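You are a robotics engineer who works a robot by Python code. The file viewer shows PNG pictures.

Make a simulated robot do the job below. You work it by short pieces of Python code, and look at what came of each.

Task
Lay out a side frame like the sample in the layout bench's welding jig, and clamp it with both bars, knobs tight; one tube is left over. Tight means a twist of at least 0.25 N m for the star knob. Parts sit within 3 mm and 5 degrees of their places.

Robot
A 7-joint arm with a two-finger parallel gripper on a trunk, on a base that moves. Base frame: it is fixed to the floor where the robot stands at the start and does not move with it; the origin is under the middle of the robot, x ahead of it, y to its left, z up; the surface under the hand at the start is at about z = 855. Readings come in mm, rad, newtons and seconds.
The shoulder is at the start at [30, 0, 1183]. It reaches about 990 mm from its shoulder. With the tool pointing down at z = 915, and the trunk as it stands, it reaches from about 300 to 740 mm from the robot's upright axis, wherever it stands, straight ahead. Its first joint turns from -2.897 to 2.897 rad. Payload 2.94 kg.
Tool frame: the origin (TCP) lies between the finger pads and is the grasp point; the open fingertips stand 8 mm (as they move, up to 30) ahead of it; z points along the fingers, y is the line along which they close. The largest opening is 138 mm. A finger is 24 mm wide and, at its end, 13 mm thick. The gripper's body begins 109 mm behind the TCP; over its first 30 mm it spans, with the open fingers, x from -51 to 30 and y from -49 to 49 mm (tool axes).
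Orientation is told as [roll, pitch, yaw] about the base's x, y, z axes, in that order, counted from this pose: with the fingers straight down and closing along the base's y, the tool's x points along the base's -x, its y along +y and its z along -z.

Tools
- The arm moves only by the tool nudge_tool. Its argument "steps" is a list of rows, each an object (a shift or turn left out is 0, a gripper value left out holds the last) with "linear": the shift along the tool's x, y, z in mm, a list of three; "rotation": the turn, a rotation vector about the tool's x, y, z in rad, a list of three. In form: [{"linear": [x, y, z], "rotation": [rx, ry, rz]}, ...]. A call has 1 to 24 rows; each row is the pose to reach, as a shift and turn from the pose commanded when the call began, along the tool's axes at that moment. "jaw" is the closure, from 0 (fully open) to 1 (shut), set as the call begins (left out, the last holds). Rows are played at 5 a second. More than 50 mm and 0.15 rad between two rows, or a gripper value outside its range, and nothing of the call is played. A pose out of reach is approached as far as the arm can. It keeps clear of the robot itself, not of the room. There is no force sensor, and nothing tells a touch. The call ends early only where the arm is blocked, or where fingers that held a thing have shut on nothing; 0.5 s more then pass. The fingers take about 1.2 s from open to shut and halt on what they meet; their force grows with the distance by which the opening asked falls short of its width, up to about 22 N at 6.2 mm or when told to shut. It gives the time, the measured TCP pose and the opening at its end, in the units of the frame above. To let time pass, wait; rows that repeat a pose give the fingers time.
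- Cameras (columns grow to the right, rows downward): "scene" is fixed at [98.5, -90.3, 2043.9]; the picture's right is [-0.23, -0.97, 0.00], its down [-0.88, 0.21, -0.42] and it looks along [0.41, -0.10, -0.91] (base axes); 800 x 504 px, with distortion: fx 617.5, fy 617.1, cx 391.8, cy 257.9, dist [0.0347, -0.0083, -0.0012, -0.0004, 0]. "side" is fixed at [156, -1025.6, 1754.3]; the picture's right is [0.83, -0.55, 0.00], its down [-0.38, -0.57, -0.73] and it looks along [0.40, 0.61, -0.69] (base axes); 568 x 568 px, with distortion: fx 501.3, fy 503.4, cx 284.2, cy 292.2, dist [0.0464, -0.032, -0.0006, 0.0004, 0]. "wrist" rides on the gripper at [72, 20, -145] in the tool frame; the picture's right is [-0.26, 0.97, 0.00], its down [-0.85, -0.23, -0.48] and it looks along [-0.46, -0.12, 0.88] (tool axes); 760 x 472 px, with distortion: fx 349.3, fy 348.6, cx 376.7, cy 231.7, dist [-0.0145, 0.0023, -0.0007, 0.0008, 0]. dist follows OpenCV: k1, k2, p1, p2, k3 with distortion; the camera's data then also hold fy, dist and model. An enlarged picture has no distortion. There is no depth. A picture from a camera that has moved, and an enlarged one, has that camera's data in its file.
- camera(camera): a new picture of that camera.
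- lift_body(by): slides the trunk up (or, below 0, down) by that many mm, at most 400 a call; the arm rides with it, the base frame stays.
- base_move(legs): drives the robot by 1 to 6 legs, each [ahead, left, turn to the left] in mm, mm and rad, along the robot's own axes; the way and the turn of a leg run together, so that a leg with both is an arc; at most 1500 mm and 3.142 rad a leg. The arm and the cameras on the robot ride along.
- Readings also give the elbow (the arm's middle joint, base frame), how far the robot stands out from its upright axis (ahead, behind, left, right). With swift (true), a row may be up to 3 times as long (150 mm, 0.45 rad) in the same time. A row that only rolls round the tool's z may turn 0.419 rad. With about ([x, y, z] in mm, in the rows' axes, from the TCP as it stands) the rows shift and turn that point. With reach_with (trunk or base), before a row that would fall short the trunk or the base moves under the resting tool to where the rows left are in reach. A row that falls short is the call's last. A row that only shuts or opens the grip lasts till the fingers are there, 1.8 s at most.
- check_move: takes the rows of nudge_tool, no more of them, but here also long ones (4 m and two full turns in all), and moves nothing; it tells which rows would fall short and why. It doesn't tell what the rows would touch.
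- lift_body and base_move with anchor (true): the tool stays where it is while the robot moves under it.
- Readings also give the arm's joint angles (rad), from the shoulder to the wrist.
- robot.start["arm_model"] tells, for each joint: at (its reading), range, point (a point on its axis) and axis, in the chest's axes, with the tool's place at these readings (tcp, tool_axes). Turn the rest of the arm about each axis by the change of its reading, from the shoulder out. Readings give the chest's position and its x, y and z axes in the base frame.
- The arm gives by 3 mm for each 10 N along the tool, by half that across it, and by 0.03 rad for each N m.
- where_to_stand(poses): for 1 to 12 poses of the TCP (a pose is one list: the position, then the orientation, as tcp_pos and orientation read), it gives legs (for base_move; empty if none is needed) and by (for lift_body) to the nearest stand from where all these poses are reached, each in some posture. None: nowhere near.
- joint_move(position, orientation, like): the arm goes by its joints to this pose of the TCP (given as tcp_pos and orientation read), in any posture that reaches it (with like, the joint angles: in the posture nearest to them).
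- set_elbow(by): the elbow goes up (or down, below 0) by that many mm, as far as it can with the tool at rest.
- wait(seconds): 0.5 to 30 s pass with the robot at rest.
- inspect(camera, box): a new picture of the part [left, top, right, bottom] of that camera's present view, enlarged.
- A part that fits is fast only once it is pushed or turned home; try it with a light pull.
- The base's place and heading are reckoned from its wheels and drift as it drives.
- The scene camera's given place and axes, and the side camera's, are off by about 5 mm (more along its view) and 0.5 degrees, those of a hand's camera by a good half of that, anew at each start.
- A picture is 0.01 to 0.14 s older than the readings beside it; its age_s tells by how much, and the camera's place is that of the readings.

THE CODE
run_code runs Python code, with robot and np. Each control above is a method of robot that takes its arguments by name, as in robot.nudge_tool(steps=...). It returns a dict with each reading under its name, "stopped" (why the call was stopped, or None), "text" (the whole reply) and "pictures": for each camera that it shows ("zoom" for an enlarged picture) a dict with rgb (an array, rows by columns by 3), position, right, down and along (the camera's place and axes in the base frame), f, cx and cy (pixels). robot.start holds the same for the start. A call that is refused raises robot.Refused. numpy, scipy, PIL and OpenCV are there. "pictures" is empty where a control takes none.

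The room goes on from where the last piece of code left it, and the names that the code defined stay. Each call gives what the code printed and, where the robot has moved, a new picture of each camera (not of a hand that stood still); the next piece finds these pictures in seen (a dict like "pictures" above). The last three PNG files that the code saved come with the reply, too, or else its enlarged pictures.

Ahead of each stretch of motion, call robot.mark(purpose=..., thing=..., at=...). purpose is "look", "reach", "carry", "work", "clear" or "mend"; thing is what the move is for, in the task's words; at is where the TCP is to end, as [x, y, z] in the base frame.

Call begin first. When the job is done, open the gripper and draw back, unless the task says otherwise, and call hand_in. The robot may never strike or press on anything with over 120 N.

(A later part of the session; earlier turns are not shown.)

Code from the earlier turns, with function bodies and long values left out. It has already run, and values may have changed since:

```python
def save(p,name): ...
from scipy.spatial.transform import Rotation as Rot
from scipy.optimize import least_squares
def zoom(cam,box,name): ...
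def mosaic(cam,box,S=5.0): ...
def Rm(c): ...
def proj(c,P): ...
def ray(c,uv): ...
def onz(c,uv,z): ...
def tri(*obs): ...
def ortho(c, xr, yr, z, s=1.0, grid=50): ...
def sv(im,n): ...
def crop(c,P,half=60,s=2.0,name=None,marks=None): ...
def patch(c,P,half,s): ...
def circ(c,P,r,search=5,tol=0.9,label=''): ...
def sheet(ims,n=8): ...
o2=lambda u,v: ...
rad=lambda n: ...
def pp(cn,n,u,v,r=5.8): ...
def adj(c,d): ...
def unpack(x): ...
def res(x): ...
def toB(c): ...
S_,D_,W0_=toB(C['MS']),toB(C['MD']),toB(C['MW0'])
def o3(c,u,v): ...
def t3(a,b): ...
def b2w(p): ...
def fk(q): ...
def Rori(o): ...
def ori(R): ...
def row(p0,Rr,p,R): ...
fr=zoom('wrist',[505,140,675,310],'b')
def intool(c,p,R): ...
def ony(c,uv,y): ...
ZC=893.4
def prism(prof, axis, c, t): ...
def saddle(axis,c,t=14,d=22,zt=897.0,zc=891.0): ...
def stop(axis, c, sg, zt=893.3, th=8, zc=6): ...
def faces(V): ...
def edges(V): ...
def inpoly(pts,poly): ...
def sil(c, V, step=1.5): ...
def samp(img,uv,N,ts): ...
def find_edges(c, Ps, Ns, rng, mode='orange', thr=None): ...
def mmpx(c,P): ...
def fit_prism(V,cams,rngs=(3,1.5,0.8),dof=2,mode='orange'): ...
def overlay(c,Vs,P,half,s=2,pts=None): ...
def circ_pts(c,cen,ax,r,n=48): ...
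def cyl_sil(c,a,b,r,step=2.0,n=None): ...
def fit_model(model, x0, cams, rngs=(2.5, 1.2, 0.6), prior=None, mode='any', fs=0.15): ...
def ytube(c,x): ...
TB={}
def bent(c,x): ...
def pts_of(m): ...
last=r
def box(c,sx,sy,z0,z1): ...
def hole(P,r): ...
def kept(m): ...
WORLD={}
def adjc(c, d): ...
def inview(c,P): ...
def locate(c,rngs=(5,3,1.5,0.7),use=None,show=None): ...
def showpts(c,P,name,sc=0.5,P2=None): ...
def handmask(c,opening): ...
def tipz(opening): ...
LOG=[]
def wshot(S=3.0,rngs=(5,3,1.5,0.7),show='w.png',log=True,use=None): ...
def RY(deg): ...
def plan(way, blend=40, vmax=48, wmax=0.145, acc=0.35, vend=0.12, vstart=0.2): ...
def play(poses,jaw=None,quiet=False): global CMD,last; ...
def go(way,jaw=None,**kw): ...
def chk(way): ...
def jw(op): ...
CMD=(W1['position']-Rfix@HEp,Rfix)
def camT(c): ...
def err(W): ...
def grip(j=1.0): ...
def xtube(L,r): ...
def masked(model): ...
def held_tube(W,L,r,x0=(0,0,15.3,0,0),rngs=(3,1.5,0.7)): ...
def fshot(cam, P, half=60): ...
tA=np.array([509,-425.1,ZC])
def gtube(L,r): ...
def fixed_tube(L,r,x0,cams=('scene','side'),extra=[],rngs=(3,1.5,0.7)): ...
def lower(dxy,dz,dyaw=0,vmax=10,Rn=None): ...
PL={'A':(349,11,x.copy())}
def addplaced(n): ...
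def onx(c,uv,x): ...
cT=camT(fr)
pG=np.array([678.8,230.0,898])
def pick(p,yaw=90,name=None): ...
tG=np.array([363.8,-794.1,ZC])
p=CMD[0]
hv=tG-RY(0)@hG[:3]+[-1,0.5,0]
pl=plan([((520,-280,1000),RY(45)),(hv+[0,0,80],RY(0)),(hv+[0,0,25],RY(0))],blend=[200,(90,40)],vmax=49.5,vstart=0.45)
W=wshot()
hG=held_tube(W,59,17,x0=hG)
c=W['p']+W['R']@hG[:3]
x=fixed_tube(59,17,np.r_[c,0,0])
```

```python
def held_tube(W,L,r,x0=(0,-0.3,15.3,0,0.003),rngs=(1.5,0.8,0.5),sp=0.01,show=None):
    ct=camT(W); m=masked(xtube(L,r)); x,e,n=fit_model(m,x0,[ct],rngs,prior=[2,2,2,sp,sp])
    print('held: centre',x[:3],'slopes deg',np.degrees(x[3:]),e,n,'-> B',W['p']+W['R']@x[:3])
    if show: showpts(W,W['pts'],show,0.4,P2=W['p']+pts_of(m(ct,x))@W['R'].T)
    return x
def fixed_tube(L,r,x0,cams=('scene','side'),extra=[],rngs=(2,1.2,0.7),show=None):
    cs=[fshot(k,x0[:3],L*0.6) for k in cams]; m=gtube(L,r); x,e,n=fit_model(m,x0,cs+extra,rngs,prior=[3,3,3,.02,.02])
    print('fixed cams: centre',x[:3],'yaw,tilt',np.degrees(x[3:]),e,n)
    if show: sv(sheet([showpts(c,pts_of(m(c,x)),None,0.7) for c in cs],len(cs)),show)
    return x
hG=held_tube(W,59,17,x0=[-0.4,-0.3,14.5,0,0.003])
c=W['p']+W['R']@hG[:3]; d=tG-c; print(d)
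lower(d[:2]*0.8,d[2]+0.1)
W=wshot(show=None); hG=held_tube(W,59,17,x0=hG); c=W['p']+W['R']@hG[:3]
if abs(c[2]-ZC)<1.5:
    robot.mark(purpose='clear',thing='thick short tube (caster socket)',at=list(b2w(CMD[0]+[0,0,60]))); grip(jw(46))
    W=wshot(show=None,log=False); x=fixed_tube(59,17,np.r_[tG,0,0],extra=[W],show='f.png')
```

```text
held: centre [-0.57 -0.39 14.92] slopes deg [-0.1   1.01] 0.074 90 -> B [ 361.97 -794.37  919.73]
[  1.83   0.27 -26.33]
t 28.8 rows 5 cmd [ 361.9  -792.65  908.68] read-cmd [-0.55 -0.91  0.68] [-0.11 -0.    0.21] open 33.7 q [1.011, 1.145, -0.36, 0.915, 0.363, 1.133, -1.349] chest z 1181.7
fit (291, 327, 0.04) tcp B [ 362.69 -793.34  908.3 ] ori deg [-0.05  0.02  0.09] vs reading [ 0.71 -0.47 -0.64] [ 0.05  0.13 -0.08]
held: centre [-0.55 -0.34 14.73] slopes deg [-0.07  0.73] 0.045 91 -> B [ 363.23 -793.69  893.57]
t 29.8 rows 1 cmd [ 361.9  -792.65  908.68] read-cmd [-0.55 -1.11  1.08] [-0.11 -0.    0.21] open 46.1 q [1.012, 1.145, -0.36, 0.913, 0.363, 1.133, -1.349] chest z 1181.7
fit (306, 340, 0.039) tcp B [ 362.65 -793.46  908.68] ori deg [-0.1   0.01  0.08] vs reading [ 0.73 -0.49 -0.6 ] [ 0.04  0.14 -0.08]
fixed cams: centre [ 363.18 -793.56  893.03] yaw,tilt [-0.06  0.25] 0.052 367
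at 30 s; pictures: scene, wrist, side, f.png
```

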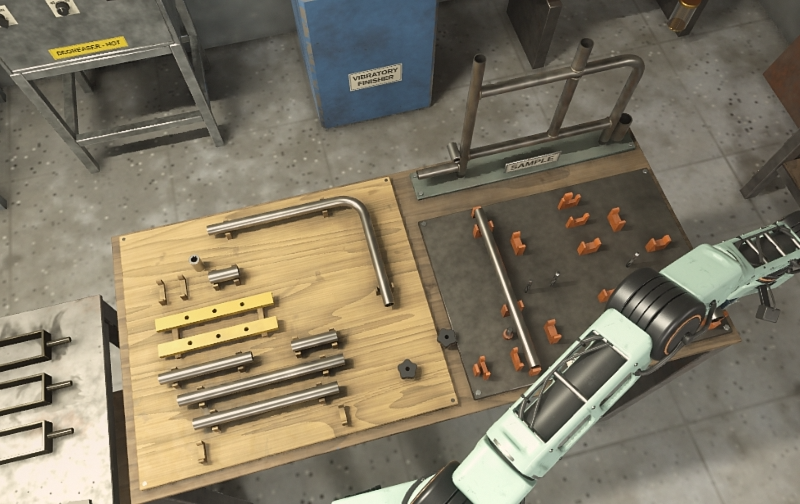

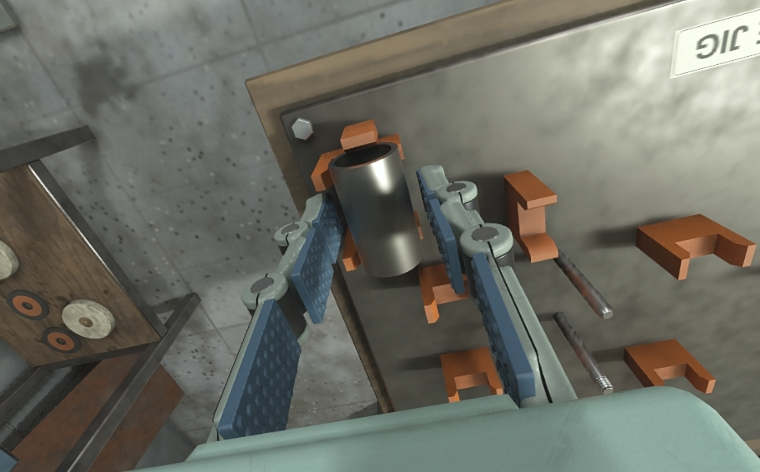

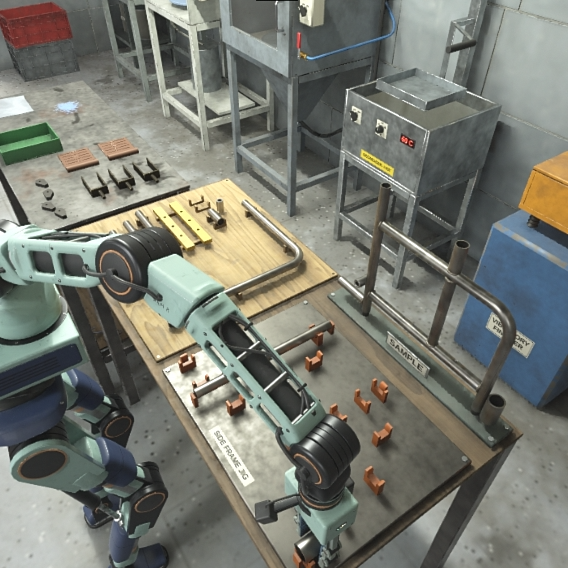

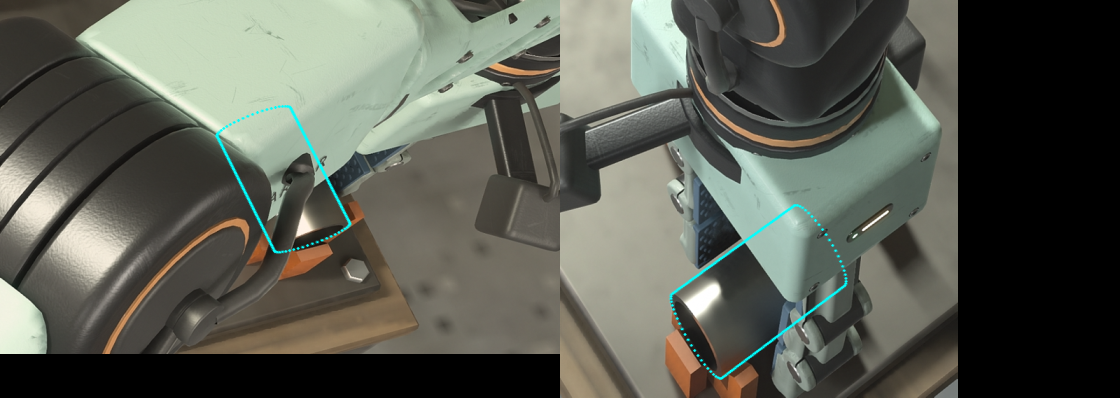

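```python
PL['G']=(59,17,x.copy()); addplaced('G')
pT=np.array([788.9,-89.3,896.5])
robot.mark(purpose='reach',thing='bent tube',at=list(b2w(pT)))
p=CMD[0]
go([(p+[0,0,85],RY(0)),((560,-400,1005),RY(45)),(pT+[0,0,90],RY(90)),(pT+[-0.7,1,42],RY(90))],blend=[(40,80),150,(80,35)])
W=wshot(show=None); print(err(W))
# the rest next to the grip
sv(ortho(W,[740,840],[-150,-50],887,5,10),'a.png')
```

```text
t 34.7 rows 23 cmd [788.2 -88.3 938.5] read-cmd [0.12 0.7  0.86] [-0.    0.29  0.22] open 45.6 q [-0.136, 1.141, 0.033, 0.785, -0.031, 1.22, -1.435] chest z 1182.1
fit (178, 202, 0.045) tcp B [787.28 -89.06 941.01] ori deg [-0.5   0.   90.08] vs reading [-0.23 -0.13  2.58] [-0.03 -0.71 -0.01]
[-0.92 -0.76  2.51]
at 35 s; pictures: scene, wrist, side, a.png
```

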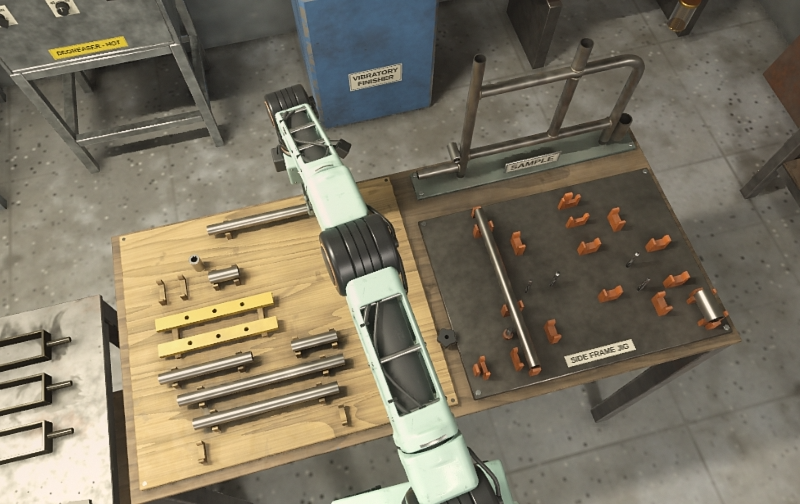

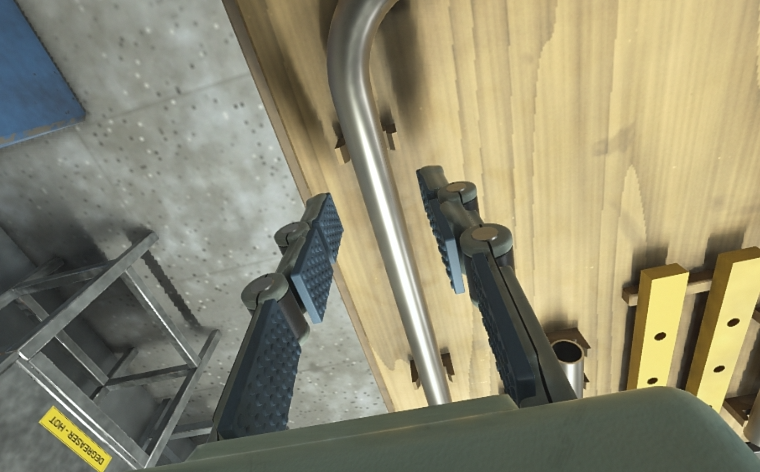

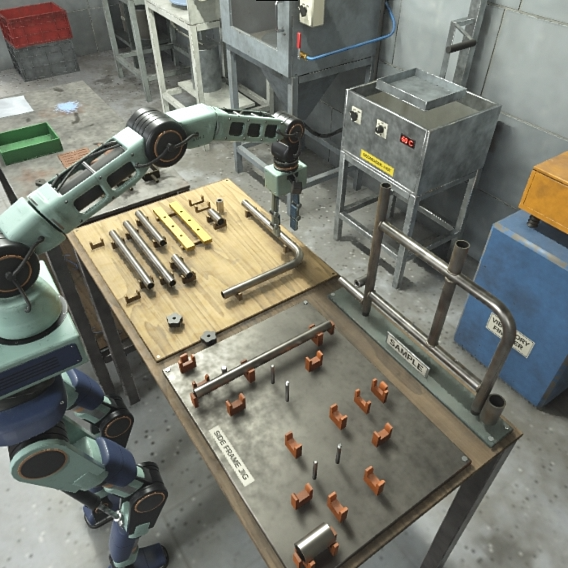

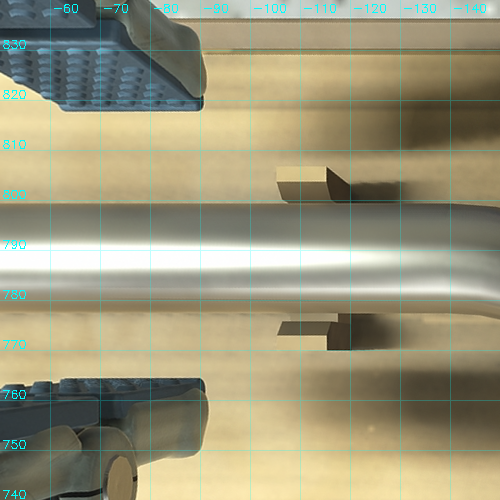

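```python
def locate(c,rngs=(5,3,1.5,0.7),use=None,show=None):
    Rp=Rm(c).T.copy(); pp_=c['position']+170*c['along']
    for rg in rngs:
        Ps=[];Ns=[];Qs=[]
        for n,(m,mode) in WORLD.items():
            if use and not use(n): continue
            with np.errstate(all='ignore'): P,N=m(c)
            if not len(P): continue
            k=inview(c,P)&np.isfinite(N).all(1); P,N=P[k],N[k]
            if len(P)<3: continue
            q,ok=find_edges(c,P,N,max(2.5,rg*np.median(mmpx(c,P))),mode); Ps.append(P[ok]);Ns.append(N[ok]);Qs.append(q[ok])
        P,N,Q=np.vstack(Ps),np.vstack(Ns),np.vstack(Qs); k=np.sqrt(mmpx(c,P)*c['f']/250); fs=max(0.1,rg/6)
        def f(d,raw=False):
            a=adjc(c,d); r=((proj(a,P)-Q)*N).sum(1)/k
            if raw: return r
            r=np.sign(r)*fs*np.sqrt(np.log1p((r/fs)**2))
            return np.r_[r,Rot.from_matrix(Rm(a).T@Rp.T).as_rotvec()/0.002*1.5*fs,(a['position']+170*a['along']-pp_)/1.2*1.5*fs]
        s=least_squares(f,np.zeros(6),x_scale=[1,1,1,.005,.005,.005]); r=f(s.x,True); c=adjc(c,s.x)
    good=np.abs(r)<0.25; c['q']=(int(good.sum()),len(good),round(float(np.median(np.abs(r))),3)); c['pts']=P[good]
    if show: showpts(c,P[good],show,0.4)
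    return c
BAR={'bar2':box((605.75,150.1),25,230,870.8,882.8),'bar1':box((551.75,150.1),25,230,870.8,882.8)}
for n in BAR: WORLD[n]=((lambda c,n=n:sil(c,BAR[n],4)),'any')
W=wshot(show=None,log=False); LOG[-1]['cp'],LOG[-1]['cR']=W['position'],Rm(W).T
pick(pT,90,'T'); W=wshot(show=None,log=False); Wg=W
def bent6(c,x):
    # x: corner point of the two axes, rotation vector
    R=Rot.from_rotvec(x[3:6]).as_matrix(); o=x[:3]
    P,N,K,G=cyl_sil(c,o+R@[0,328.4,0],o+R@[0,52,0],11,n=80); P2,N2,K2,G2=cyl_sil(c,o+R@[-259.6,0,0],o+R@[-52,0,0],11,n=60)
    Ps=[P,P2];Ns=[N,N2];Ks=[K&(G!=2),K2&(G2!=2)]
    for a in np.radians(np.arange(4,90,6)):
        m=np.array([-50+50*np.cos(a),50-50*np.sin(a),0]); t=np.array([-np.sin(a),-np.cos(a),0])
        P,N,K,G=cyl_sil(c,o+R@(m-t),o+R@(m+t),11,n=1); Ps.append(P[:2]);Ns.append(N[:2]);Ks.append(K[:2])
    P=np.vstack(Ps); return P,np.vstack(Ns),np.concatenate(Ks)&inview(c,P)
print(fit_model(bent6,[788.9,-190.1,883.6,0,0,0],[S_,D_,W0_]))
def fit_bent(x0,rngs=(6,3,1.5,0.7),show='f.png'):
    cs=[fshot(k,np.array(x0[:3])+[-110,130,0],215) for k in('scene','side')]+[W]; x,e,n=fit_model(bent6,x0,cs,rngs)
    print('bent',x[:3],np.degrees(x[3:]),e,n)
    if show: sv(sheet([showpts(c,pts_of(bent6(c,x)),None,s) for c,s in zip(cs,(0.7,0.8,0.25))],3),show)
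    return x
robot.mark(purpose='carry',thing='bent tube',at=list(b2w([594,-664.3,906.3])))
go([(CMD[0]+[0,0,35],CMD[1])],vmax=14)
W=wshot(show=None,log=False); xb=fit_bent([788.9,-190.1,917.5,0,-0.01,0])
```

```text
fit (251, 289, 0.064) tcp B [788.29 -89.31 938.65] ori deg [ 0.17  0.04 90.1 ] vs reading [ 0.78 -0.38  0.23] [-0.07 -0.04  0.01]
t 36.3 rows 5 cmd [788.83 -88.6  896.39] read-cmd [-0.42  0.4   1.17] [0.11 0.17 0.27] open 45.9 q [-0.134, 1.204, 0.037, 0.78, -0.035, 1.159, -1.435] chest z 1182.1
t 37.0 rows 1 cmd [788.83 -88.6  896.39] read-cmd [-0.72  0.5   1.07] [0.11 0.29 0.1 ] open 21.3 q [-0.134, 1.204, 0.035, 0.782, -0.035, 1.159, -1.435] chest z 1182.1
fit (57, 68, 0.055) tcp B [789.05 -87.17 894.99] ori deg [ 0.26  0.02 90.24] vs reading [-0.18  1.28 -0.76] [-0.03  0.18  0.04]
(array([ 788.78, -190.11,  883.59,    0.  ,   -0.  ,   -0.  ]), 0.104, 951)
t 39.1 rows 6 cmd [788.83 -88.6  931.39] read-cmd [0.47 0.18 1.57] [ 0.11 -0.11  0.27] open 21.3 q [-0.133, 1.147, 0.038, 0.794, -0.037, 1.197, -1.435] chest z 1182.1
fit (179, 182, 0.055) tcp B [790.34 -89.24 930.38] ori deg [-0.17 -0.04 90.09] vs reading [0.21 0.12 0.58] [-0.04  0.18 -0.16]
bent [ 792.57 -186.72  908.42] [ 0.43 -2.    0.24] 0.227 350
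at 39 s; pictures: scene, wrist, side, f.png
```

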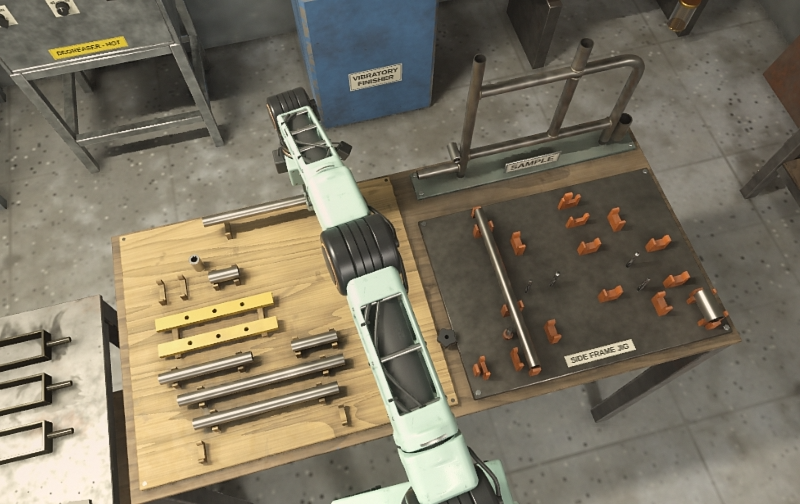

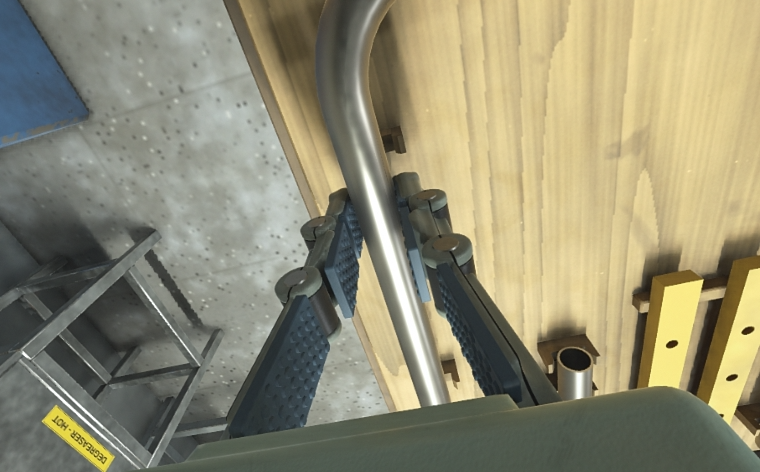

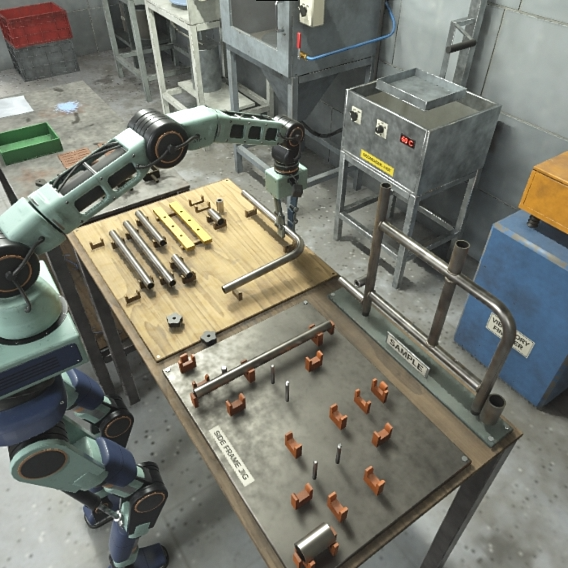

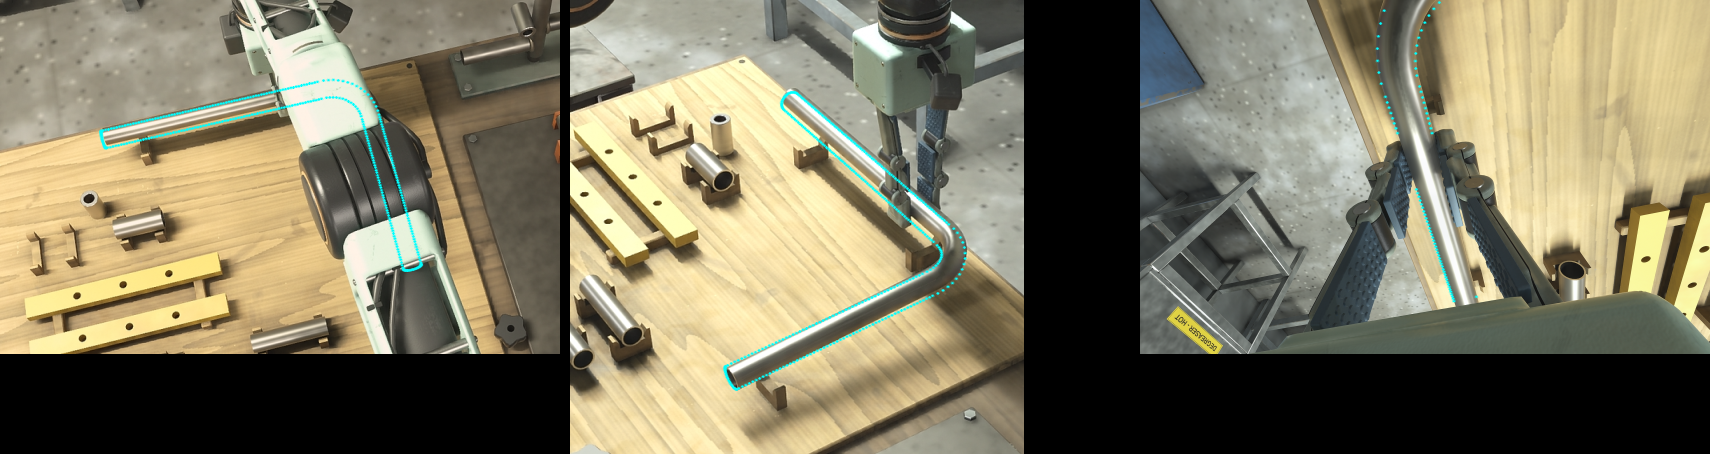

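```python
def score(model,x,cams):
    t=0
    for c in cams:
        P,N,K=model(c,x)[:3]
        if K.sum()<1: continue
        pr=samp(c['rgb'],proj(c,P[K]),N[K],np.array([-1.,1.])); t+=np.minimum(np.linalg.norm(pr[:,1]-pr[:,0],axis=1),40).sum()/40
    return t
def multi(model,x0,cams,sig,n=25,rngs=(2.5,1.5,0.8),prior=None,seed=0):
    rs=np.random.RandomState(seed); best=None; x0=np.array(x0,float)
    for i in range(n):
        base=x0 if (best is None or i<n*0.6) else best[1]
        xs=base+(rs.randn(len(x0))*np.array(sig)*(1 if i<n*0.6 else 0.5) if i else 0)
        x,e,m=fit_model(model,xs,cams,rngs,prior=prior); s=score(model,x,cams)
        if best is None or s>best[0]: best=(s,x,e,m)
    return best
def fit_bent(x0,show='f.png',sig=(0.7,0.7,1,0.008,0.025,0.003)):
    cs=[fshot(k,np.array(x0[:3])+[-110,130,0],215) for k in('scene','side')]+[W]; s,x,e,n=multi(bent6,x0,cs,sig,n=16)
    print('bent',x[:3],np.degrees(x[3:]),e,n,s)
    if show: sv(sheet([showpts(c,pts_of(bent6(c,x)),None,s) for c,s in zip(cs,(0.6,0.8,0.2))],3),show)
    return x
xb=fit_bent([790.6,-190.1,917.5,0.005,-0.04,0.002])
```

```text
bent [ 790.85 -190.43  918.32] [ 0.03 -3.83  0.06] 0.193 548 553.1024607856123
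at 39 s; pictures: f.png
```

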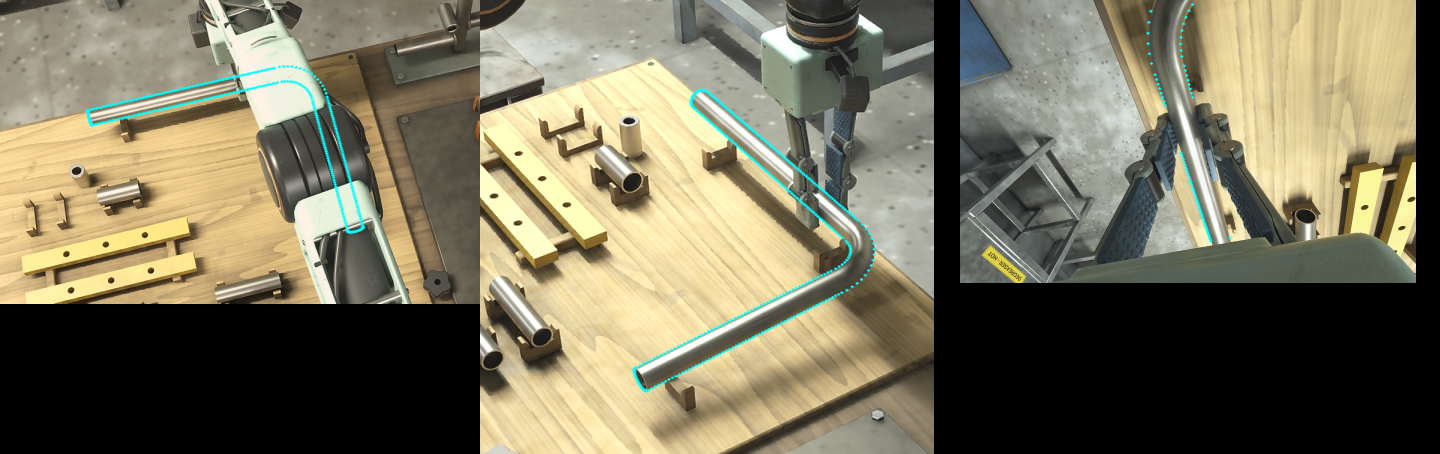

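```python
tT=np.array([594,-765.1,ZC]); off=CMD[0]-xb[:3]; hv=tT+off; print(hv)
p=CMD[0]
go([(p+[-10,0,70],RY(90)),((665,-230,1025),RY(90)),(np.r_[hv[:2],1020],RY(90)),(np.r_[hv[:2],975],RY(90))],blend=[(50,70),120,(80,40)],vmax=38,acc=0.2,vstart=0.15,vend=0.1)
W=wshot(show=None); xb=fit_bent(np.r_[W['p']+[0.5,-101.2,-12.1],0,-0.08,0])
```

```text
[ 591.99 -663.26  906.47]
t 44.2 rows 24 cmd [ 591.99 -663.26  975.  ] read-cmd [-0.19  0.19 -0.44] [ 0.   -0.11  0.05] open 21.3 q [0.764, 1.115, -0.024, 0.726, 0.024, 1.297, -2.377] chest z 1182.7
fit (519, 610, 0.056) tcp B [ 593.77 -665.09  974.59] ori deg [-0.15  0.01 90.02] vs reading [ 0.65 -1.14 -0.08] [ 0.04  0.07 -0.05]
bent [ 594.11 -765.08  961.18] [ 0.15 -5.    0.04] 0.182 498 532.8252036922222
at 44 s; pictures: scene, wrist, side, f.png
```

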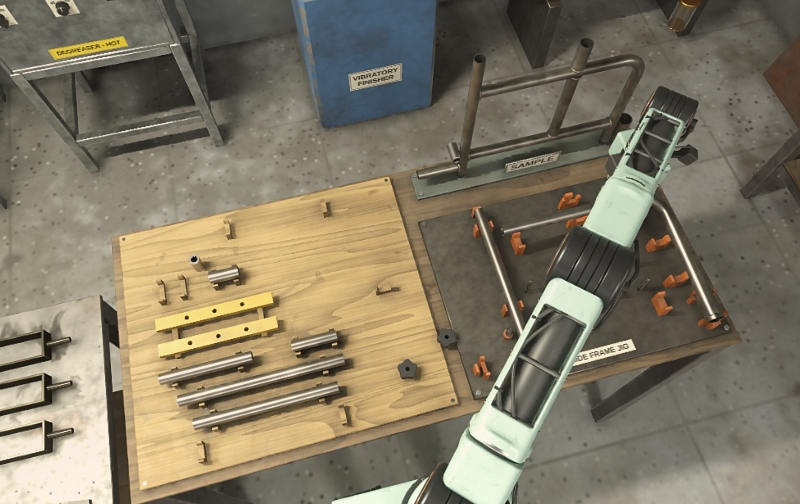

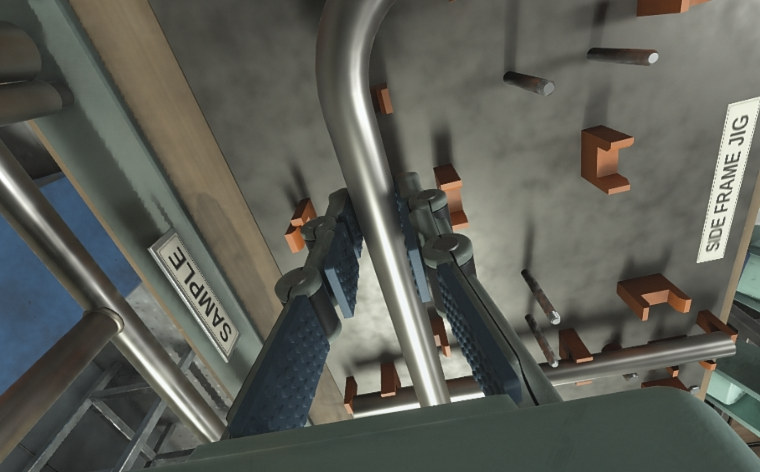

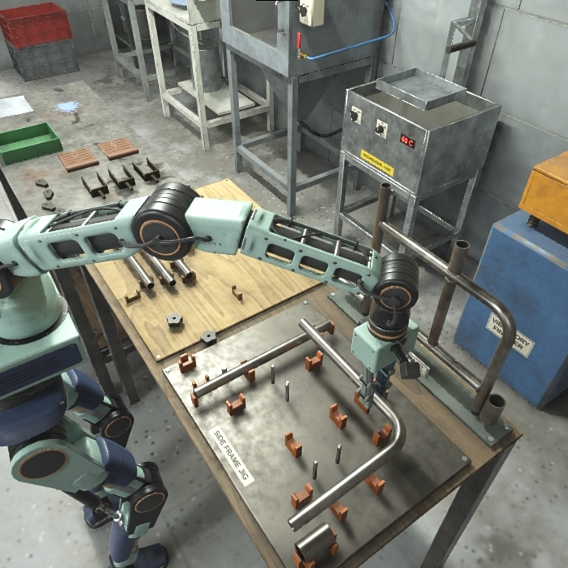

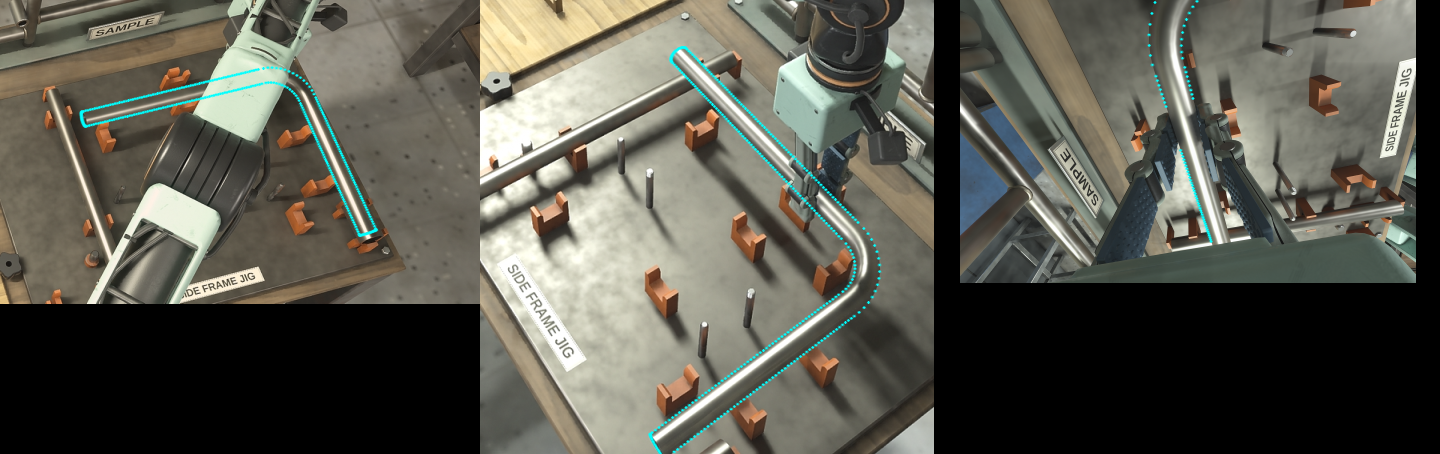

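```python
RBEND=55
def bent6(c,x):
    R=Rot.from_rotvec(x[3:6]).as_matrix(); o=x[:3]; rb=x[6] if len(x)>6 else RBEND
    P,N,K,G=cyl_sil(c,o+R@[0,328.4,0],o+R@[0,62,0],11,n=80); P2,N2,K2,G2=cyl_sil(c,o+R@[-259.6,0,0],o+R@[-62,0,0],11,n=60)
    Ps=[P,P2];Ns=[N,N2];Ks=[K&(G!=2),K2&(G2!=2)]
    for a in np.radians(np.arange(4,90,8)):
        m=np.array([-rb+rb*np.cos(a),rb-rb*np.sin(a),0]); t=np.array([-np.sin(a),-np.cos(a),0])
        P,N,K,G=cyl_sil(c,o+R@(m-t),o+R@(m+t),11,n=1); Ps.append(P[:2]);Ns.append(N[:2]);Ks.append(K[:2])
    P=np.vstack(Ps); return P,np.vstack(Ns),np.concatenate(Ks)&inview(c,P)
s=fit_model(bent6,[788.8,-190.1,883.6,0,0,0,58],[S_,D_,W0_],rngs=(1.5,0.8,0.5)); print(s); RBEND=s[0][6]
xb=fit_bent(xb,show=None,sig=(0.3,0.3,0.5,0.002,0.004,0.002))
d=tT-xb[:3]; print(d); assert np.abs(d[:2]).max()<2
Rt=Rot.from_euler('y',4.2,degrees=True).as_matrix(); arm=np.array([0,0,13.0]); base=CMD[0]-arm+np.r_[d[:2]*0.8,0]
go([(base+[0,0,d[2]+22]+Rt@arm,Rt@CMD[1]),(base+[0,0,d[2]-0.2]+Rt@arm,Rt@CMD[1])],blend=5,vmax=16,acc=0.25,vend=0.2)
W=wshot(show=None); xb=fit_bent(np.r_[tT,0,0,0],sig=(0.4,0.4,0.6,0.003,0.004,0.002))
```

```text
(array([ 788.72, -190.12,  883.64,    0.  ,   -0.  ,   -0.  ,   49.77]), 0.103, 910)
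bent [ 594.04 -765.04  961.31] [ 0.11 -5.06  0.02] 0.181 496 525.7444464638568
[ -0.04  -0.06 -67.91]
t 46.1 rows 8 cmd [ 592.9  -663.31  906.85] read-cmd [-1.09  1.13  1.81] [-0.11  0.38 -0.07] open 21.3 q [0.737, 1.297, -0.047, 0.562, -0.01, 1.337, -2.342] chest z 1182.7
fit (316, 363, 0.041) tcp B [ 594.15 -665.34  906.75] ori deg [ 4.51  0.14 89.97] vs reading [-0.35 -1.5   0.54] [ 0.04 -0.04 -0.03]
bent [ 593.17 -765.47  894.14] [-0.15 -0.37 -0.02] 0.18 492 527.2075971923059
at 46 s; pictures: scene, wrist, side, f.png
```

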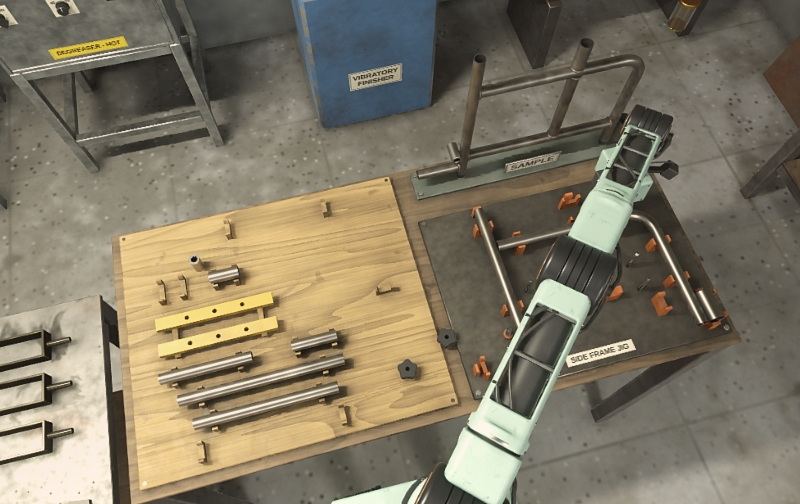

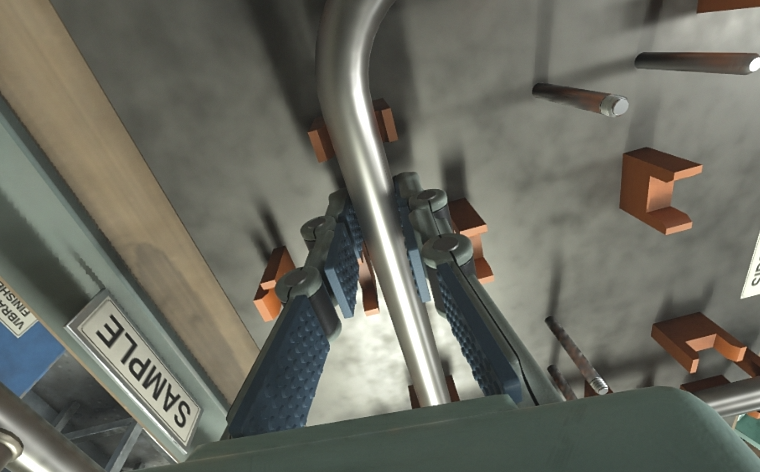

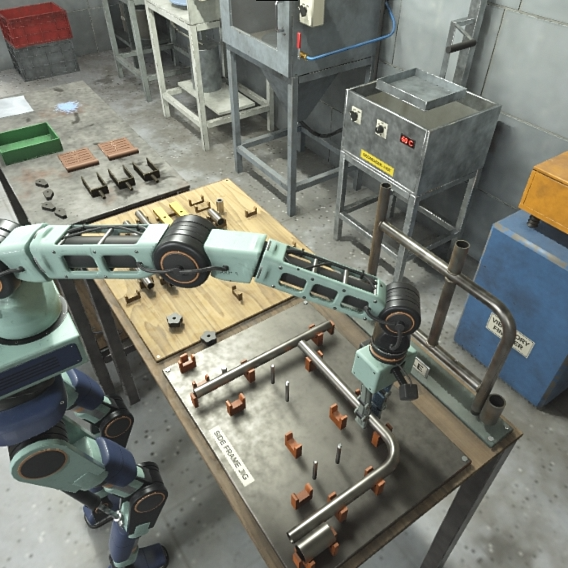

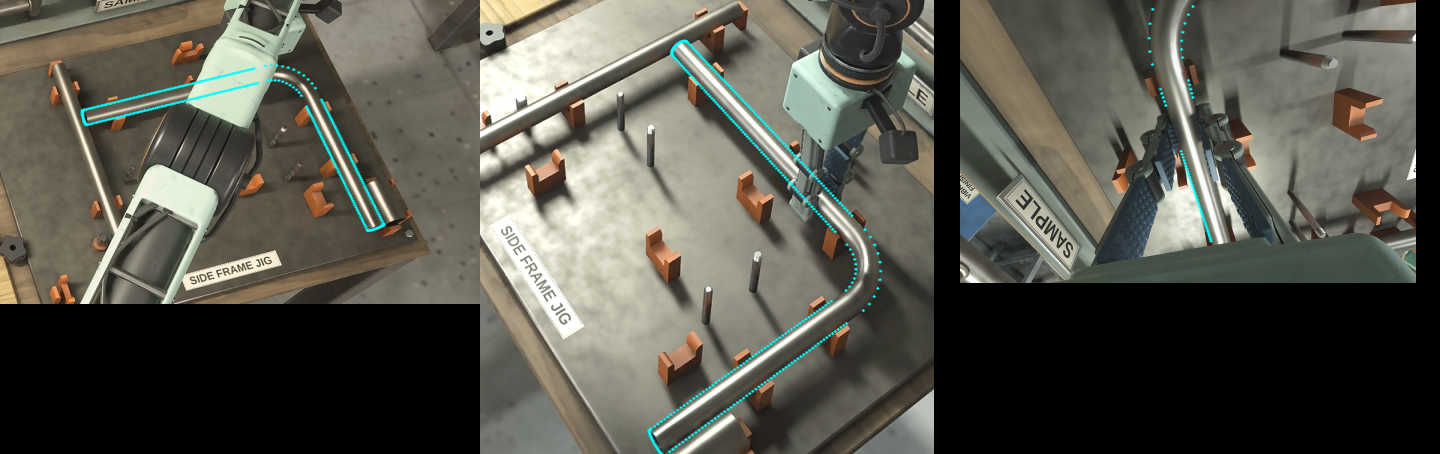

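```python
robot.mark(purpose='clear',thing='bent tube',at=list(b2w(CMD[0]+[0,0,60]))); grip(jw(37))
pC=np.array([443.7,80.0,898.5])
robot.mark(purpose='reach',thing='lower rail tube',at=list(b2w(pC)))
p=CMD[0]
go([(p+[2,0,85],RY(90)),(pC+[0,0,90],RY(90)),(pC+[-0.9,1.3,42],RY(90))],blend=[(40,90),(80,35)])
cs=[fshot(k,tT+[-110,130,0],215) for k in('scene','side')]; s=fit_model(bent6,np.r_[593.5,-765.3,ZC,0,0,0],cs,rngs=(1.5,0.8)); print('bent placed',s[0][:3],np.degrees(s[0][3:]),s[1:]); xT=s[0]
WORLD['PT']=((lambda c:kept(bent6(c,xT))),'any')
W=wshot(show=None); print(err(W))
```

```text
t 47.1 rows 1 cmd [ 592.9  -663.31  906.85] read-cmd [ 0.68 -0.5  -0.09] [-0.17 -0.13  0.1 ] open 37.0 q [0.738, 1.286, -0.045, 0.588, -0.009, 1.316, -2.344] chest z 1182.7
t 52.1 rows 21 cmd [442.8  81.3 940.5] read-cmd [-0.01  1.09  1.96] [ 0.11 -0.17  0.1 ] open 37.0 q [-0.559, 0.478, 0.143, 2.082, -0.119, 0.585, -0.808] chest z 1182.5
bent placed [ 593.1  -765.46  893.55] [ 0.02 -0.16 -0.01] (0.177, 487)
fit (647, 688, 0.061) tcp B [443.43  80.33 940.83] ori deg [-0.19 -0.06 89.96] vs reading [-0.02 -1.14  0.35] [-0.07 -0.03 -0.03]
[ 0.63 -0.97  0.33]
at 52 s; pictures: scene, wrist, side, 447_zoom.png, 448_zoom.png, 449_zoom.png
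```

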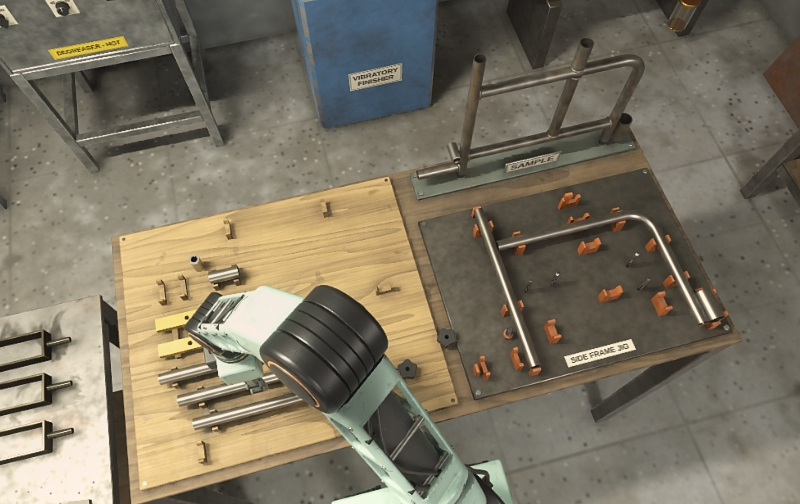

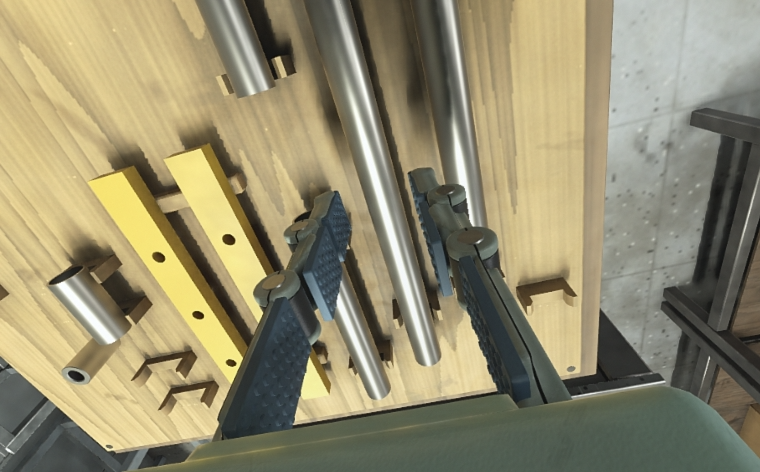

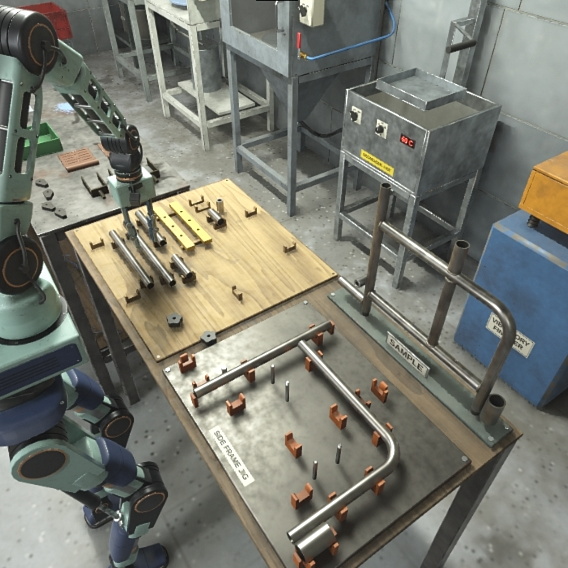

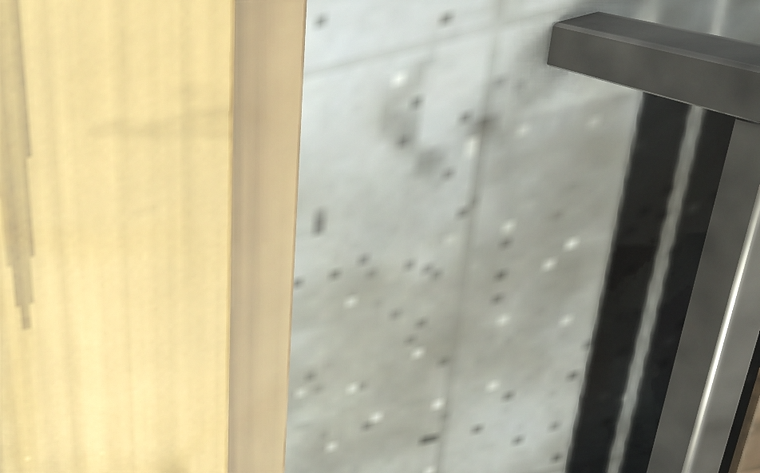

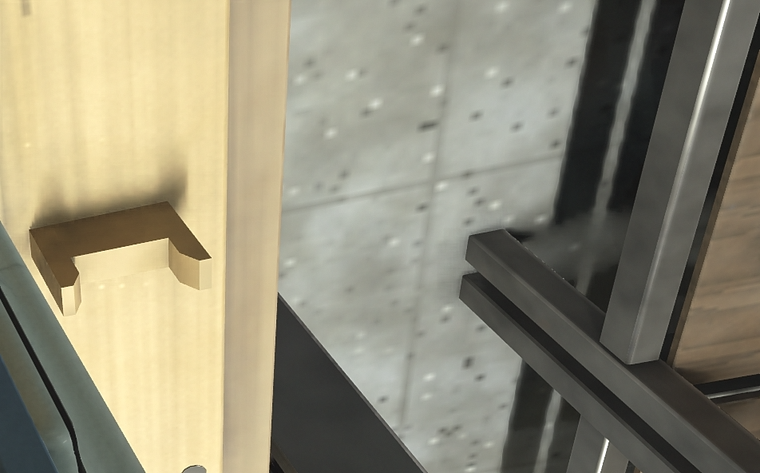

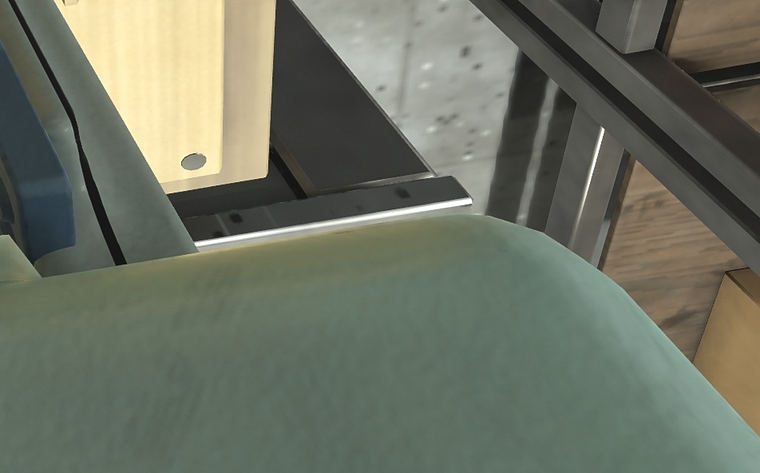

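```python
def fetch(n,thing,L,r,pp,tt,yaw,bias,via=None,hz=25):
    global W
    c0=np.array([(TB[n][0]+TB[n][2])/2,(TB[n][1]+TB[n][3])/2,TB[n][4]])
    pick(pp,90,n); assert abs(last['opening']-2*r)<2
    W=wshot(show=None); h0=W['R'].T@(c0-W['p']); print('expected in hand',h0)
    h=held_tube(W,L,r,x0=[h0[0],-0.35,h0[2],0,0.003])
    hv=tt-RY(yaw)@h[:3]+bias; p=CMD[0]
    robot.mark(purpose='carry',thing=thing,at=list(b2w(hv)))
    way=[(p+[0,0,85],RY(90))]+([via] if via else [])+[(hv+[0,0,80],RY(yaw)),(hv+[0,0,hz],RY(yaw))]
    go(way,blend=[(45,80)]+([150] if via else [])+[(80,35)],vmax=49.5)
    W=wshot(show=None); h=held_tube(W,L,r,x0=h,show='h.png'); c=W['p']+W['R']@h[:3]
    x=fixed_tube(L,r,np.r_[c,np.radians(yaw),0],rngs=(1.2,0.7)); print('to go',tt-c)
    return h,c
tC=np.array([394,-595.0,ZC])
h,c=fetch('C','lower rail tube',314.8,11,pC,tC,90,[-1.2,1.5,0],via=((450,-200,990),RY(90)))
```

```text
t 53.4 rows 5 cmd [443.26  80.68 898.27] read-cmd [0.93 0.99 1.39] [ 0.11 -0.17  0.08] open 37.0 q [-0.571, 0.578, 0.124, 2.086, -0.145, 0.483, -0.791] chest z 1182.6
t 54.2 rows 1 cmd [443.26  80.68 898.27] read-cmd [1.03 1.09 1.39] [ 0.11 -0.17  0.08] open 21.3 q [-0.572, 0.578, 0.124, 2.086, -0.145, 0.483, -0.789] chest z 1182.5
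fit (435, 477, 0.068) tcp B [444.31  78.94 898.53] ori deg [-0.15  0.01 89.98] vs reading [ 0.66 -0.91  1.35] [-0.08 -0.04 -0.12]
expected in hand [-1.09  0.66 14.82]
held: centre [-1.09 -0.29 14.35] slopes deg [-0.02 -0.22] 0.005 91 -> B [444.63  80.02 884.18]
t 58.5 rows 19 cmd [ 392.51 -594.59  932.75] read-cmd [-0.9  -0.09  0.21] [ 0.11 -0.17  0.1 ] open 21.3 q [0.853, 0.668, -0.147, 1.756, 0.14, 0.728, -2.669] chest z 1183.1
fit (419, 488, 0.053) tcp B [ 392.99 -597.34  932.04] ori deg [-0.13 -0.07 89.97] vs reading [ 1.24 -0.43  0.13] [ 0.07  0.   -0.06]
held: centre [-1.09 -0.35 14.88] slopes deg [ 0.02 -0.28] 0.005 92 -> B [ 393.38 -596.24  917.15]
fixed cams: centre [ 393.06 -596.28  917.12] yaw,tilt [90.01  0.05] 0.152 253
to go [  0.62   1.24 -23.75]
at 58 s; pictures: scene, wrist, side, h.png
```

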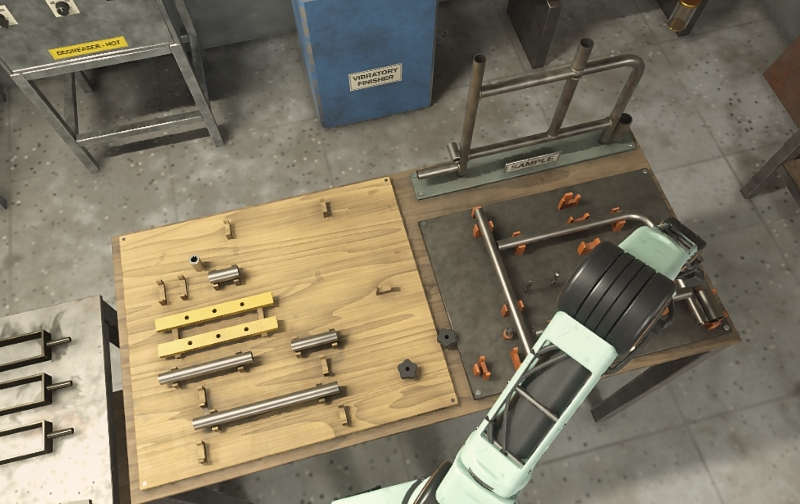

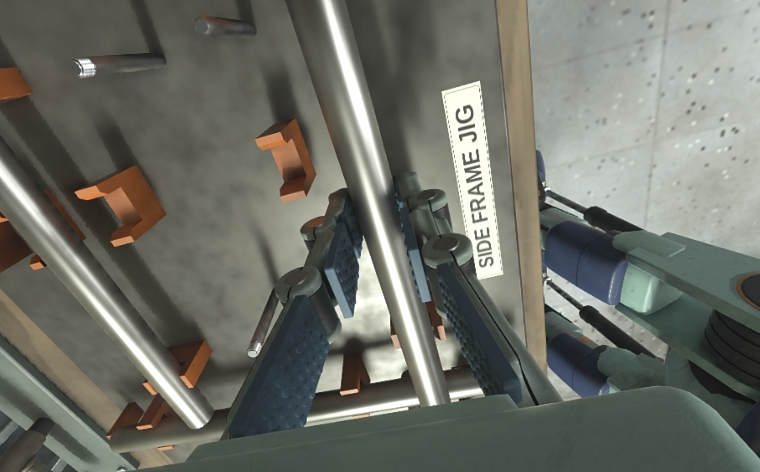

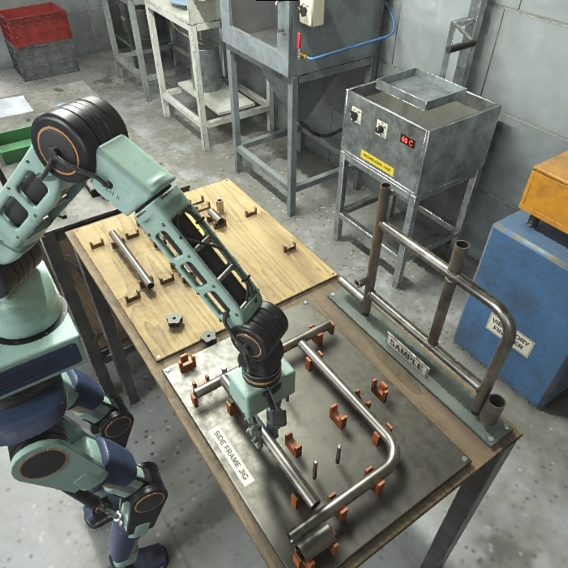

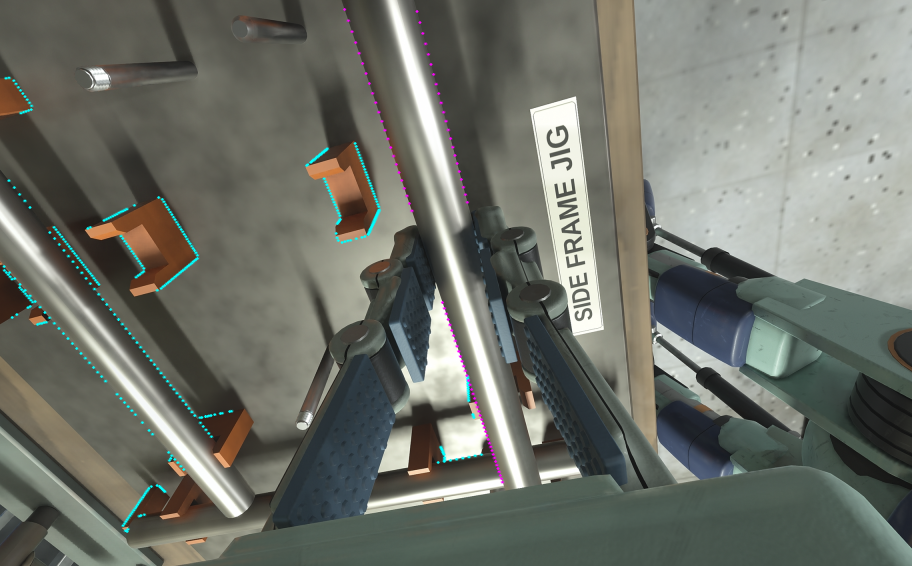

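```python
def setdown(n,thing,L,r,tt,yaw,h,c,op=37):
    global W
    d=tt-c; assert np.abs(d[:2]).max()<4
    lower(d[:2]*0.75,d[2]-0.2)
    W=wshot(show=None); h=held_tube(W,L,r,x0=h); c=W['p']+W['R']@h[:3]
    assert abs(c[2]-ZC)<1.5 and abs(np.degrees(h[4]))<1.5,'not seated'
    robot.mark(purpose='clear',thing=thing,at=list(b2w(CMD[0]+[0,0,60]))); grip(jw(op))
    PL[n]=(L,r,np.r_[c[:2],ZC,np.radians(yaw),0])
def nextpart(thing,pp,via=None,jaw=None,prev=None,hz=42,yaw=90):
    global W
    robot.mark(purpose='reach',thing=thing,at=list(b2w(pp))); p=CMD[0]
    go([(p+[0,0,85],CMD[1])]+([via] if via else [])+[(pp+[0,0,90],RY(yaw)),(pp+[-0.8,1.1,hz],RY(yaw))],blend=[(40,90)]+([150] if via else [])+[(80,35)],jaw=jaw,vmax=49.5)
    if prev:
        L,r,x=PL[prev]; PL[prev]=(L,r,fixed_tube(L,r,x,rngs=(1.2,0.7),show='f.png')); addplaced(prev)
    W=wshot(show=None); print('err',err(W))
setdown('C','lower rail tube',314.8,11,tC,90,h,c)
pD=np.array([493.7,180.05,898.5])
nextpart('strut tube',pD,via=((460,-200,995),RY(90)),prev='C')
```

```text
t 59.8 rows 5 cmd [ 392.98 -593.66  908.8 ] read-cmd [-0.14  0.46  1.36] [ 0.11 -0.17 -0.01] open 21.3 q [0.857, 0.712, -0.136, 1.759, 0.143, 0.681, -2.667] chest z 1183.1
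fit (352, 402, 0.05) tcp B [ 394.1  -595.64  908.74] ori deg [-0.12 -0.13 89.94] vs reading [ 2.11 -2.58  0.07] [ 0.08  0.   -0.17]
held: centre [-1.09 -0.34 14.78] slopes deg [ 0.02 -0.35] 0.002 89 -> B [ 394.47 -594.51  893.96]
t 60.6 rows 1 cmd [ 392.98 -593.66  908.8 ] read-cmd [0.57 0.75 1.26] [ 0.11 -0.17  0.1 ] open 37.2 q [0.855, 0.714, -0.136, 1.756, 0.143, 0.682, -2.665] chest z 1183.1
t 65.3 rows 21 cmd [492.9  181.15 940.5 ] read-cmd [-0.39 -0.65  1.26] [ 0.11 -0.17 -0.01] open 37.2 q [-0.66, 0.679, 0.152, 1.7, -0.136, 0.771, -0.716] chest z 1182.9
fixed cams: centre [ 394.14 -594.42  893.27] yaw,tilt [90.02  0.18] 0.169 346
fit (712, 775, 0.074) tcp B [493.24 179.11 941.11] ori deg [-0.1  -0.   89.93] vs reading [ 0.36 -0.28  0.42] [-0.12  0.12 -0.17]
err [ 0.34 -2.04  0.61]
at 65 s; pictures: scene, wrist, side, f.png
```

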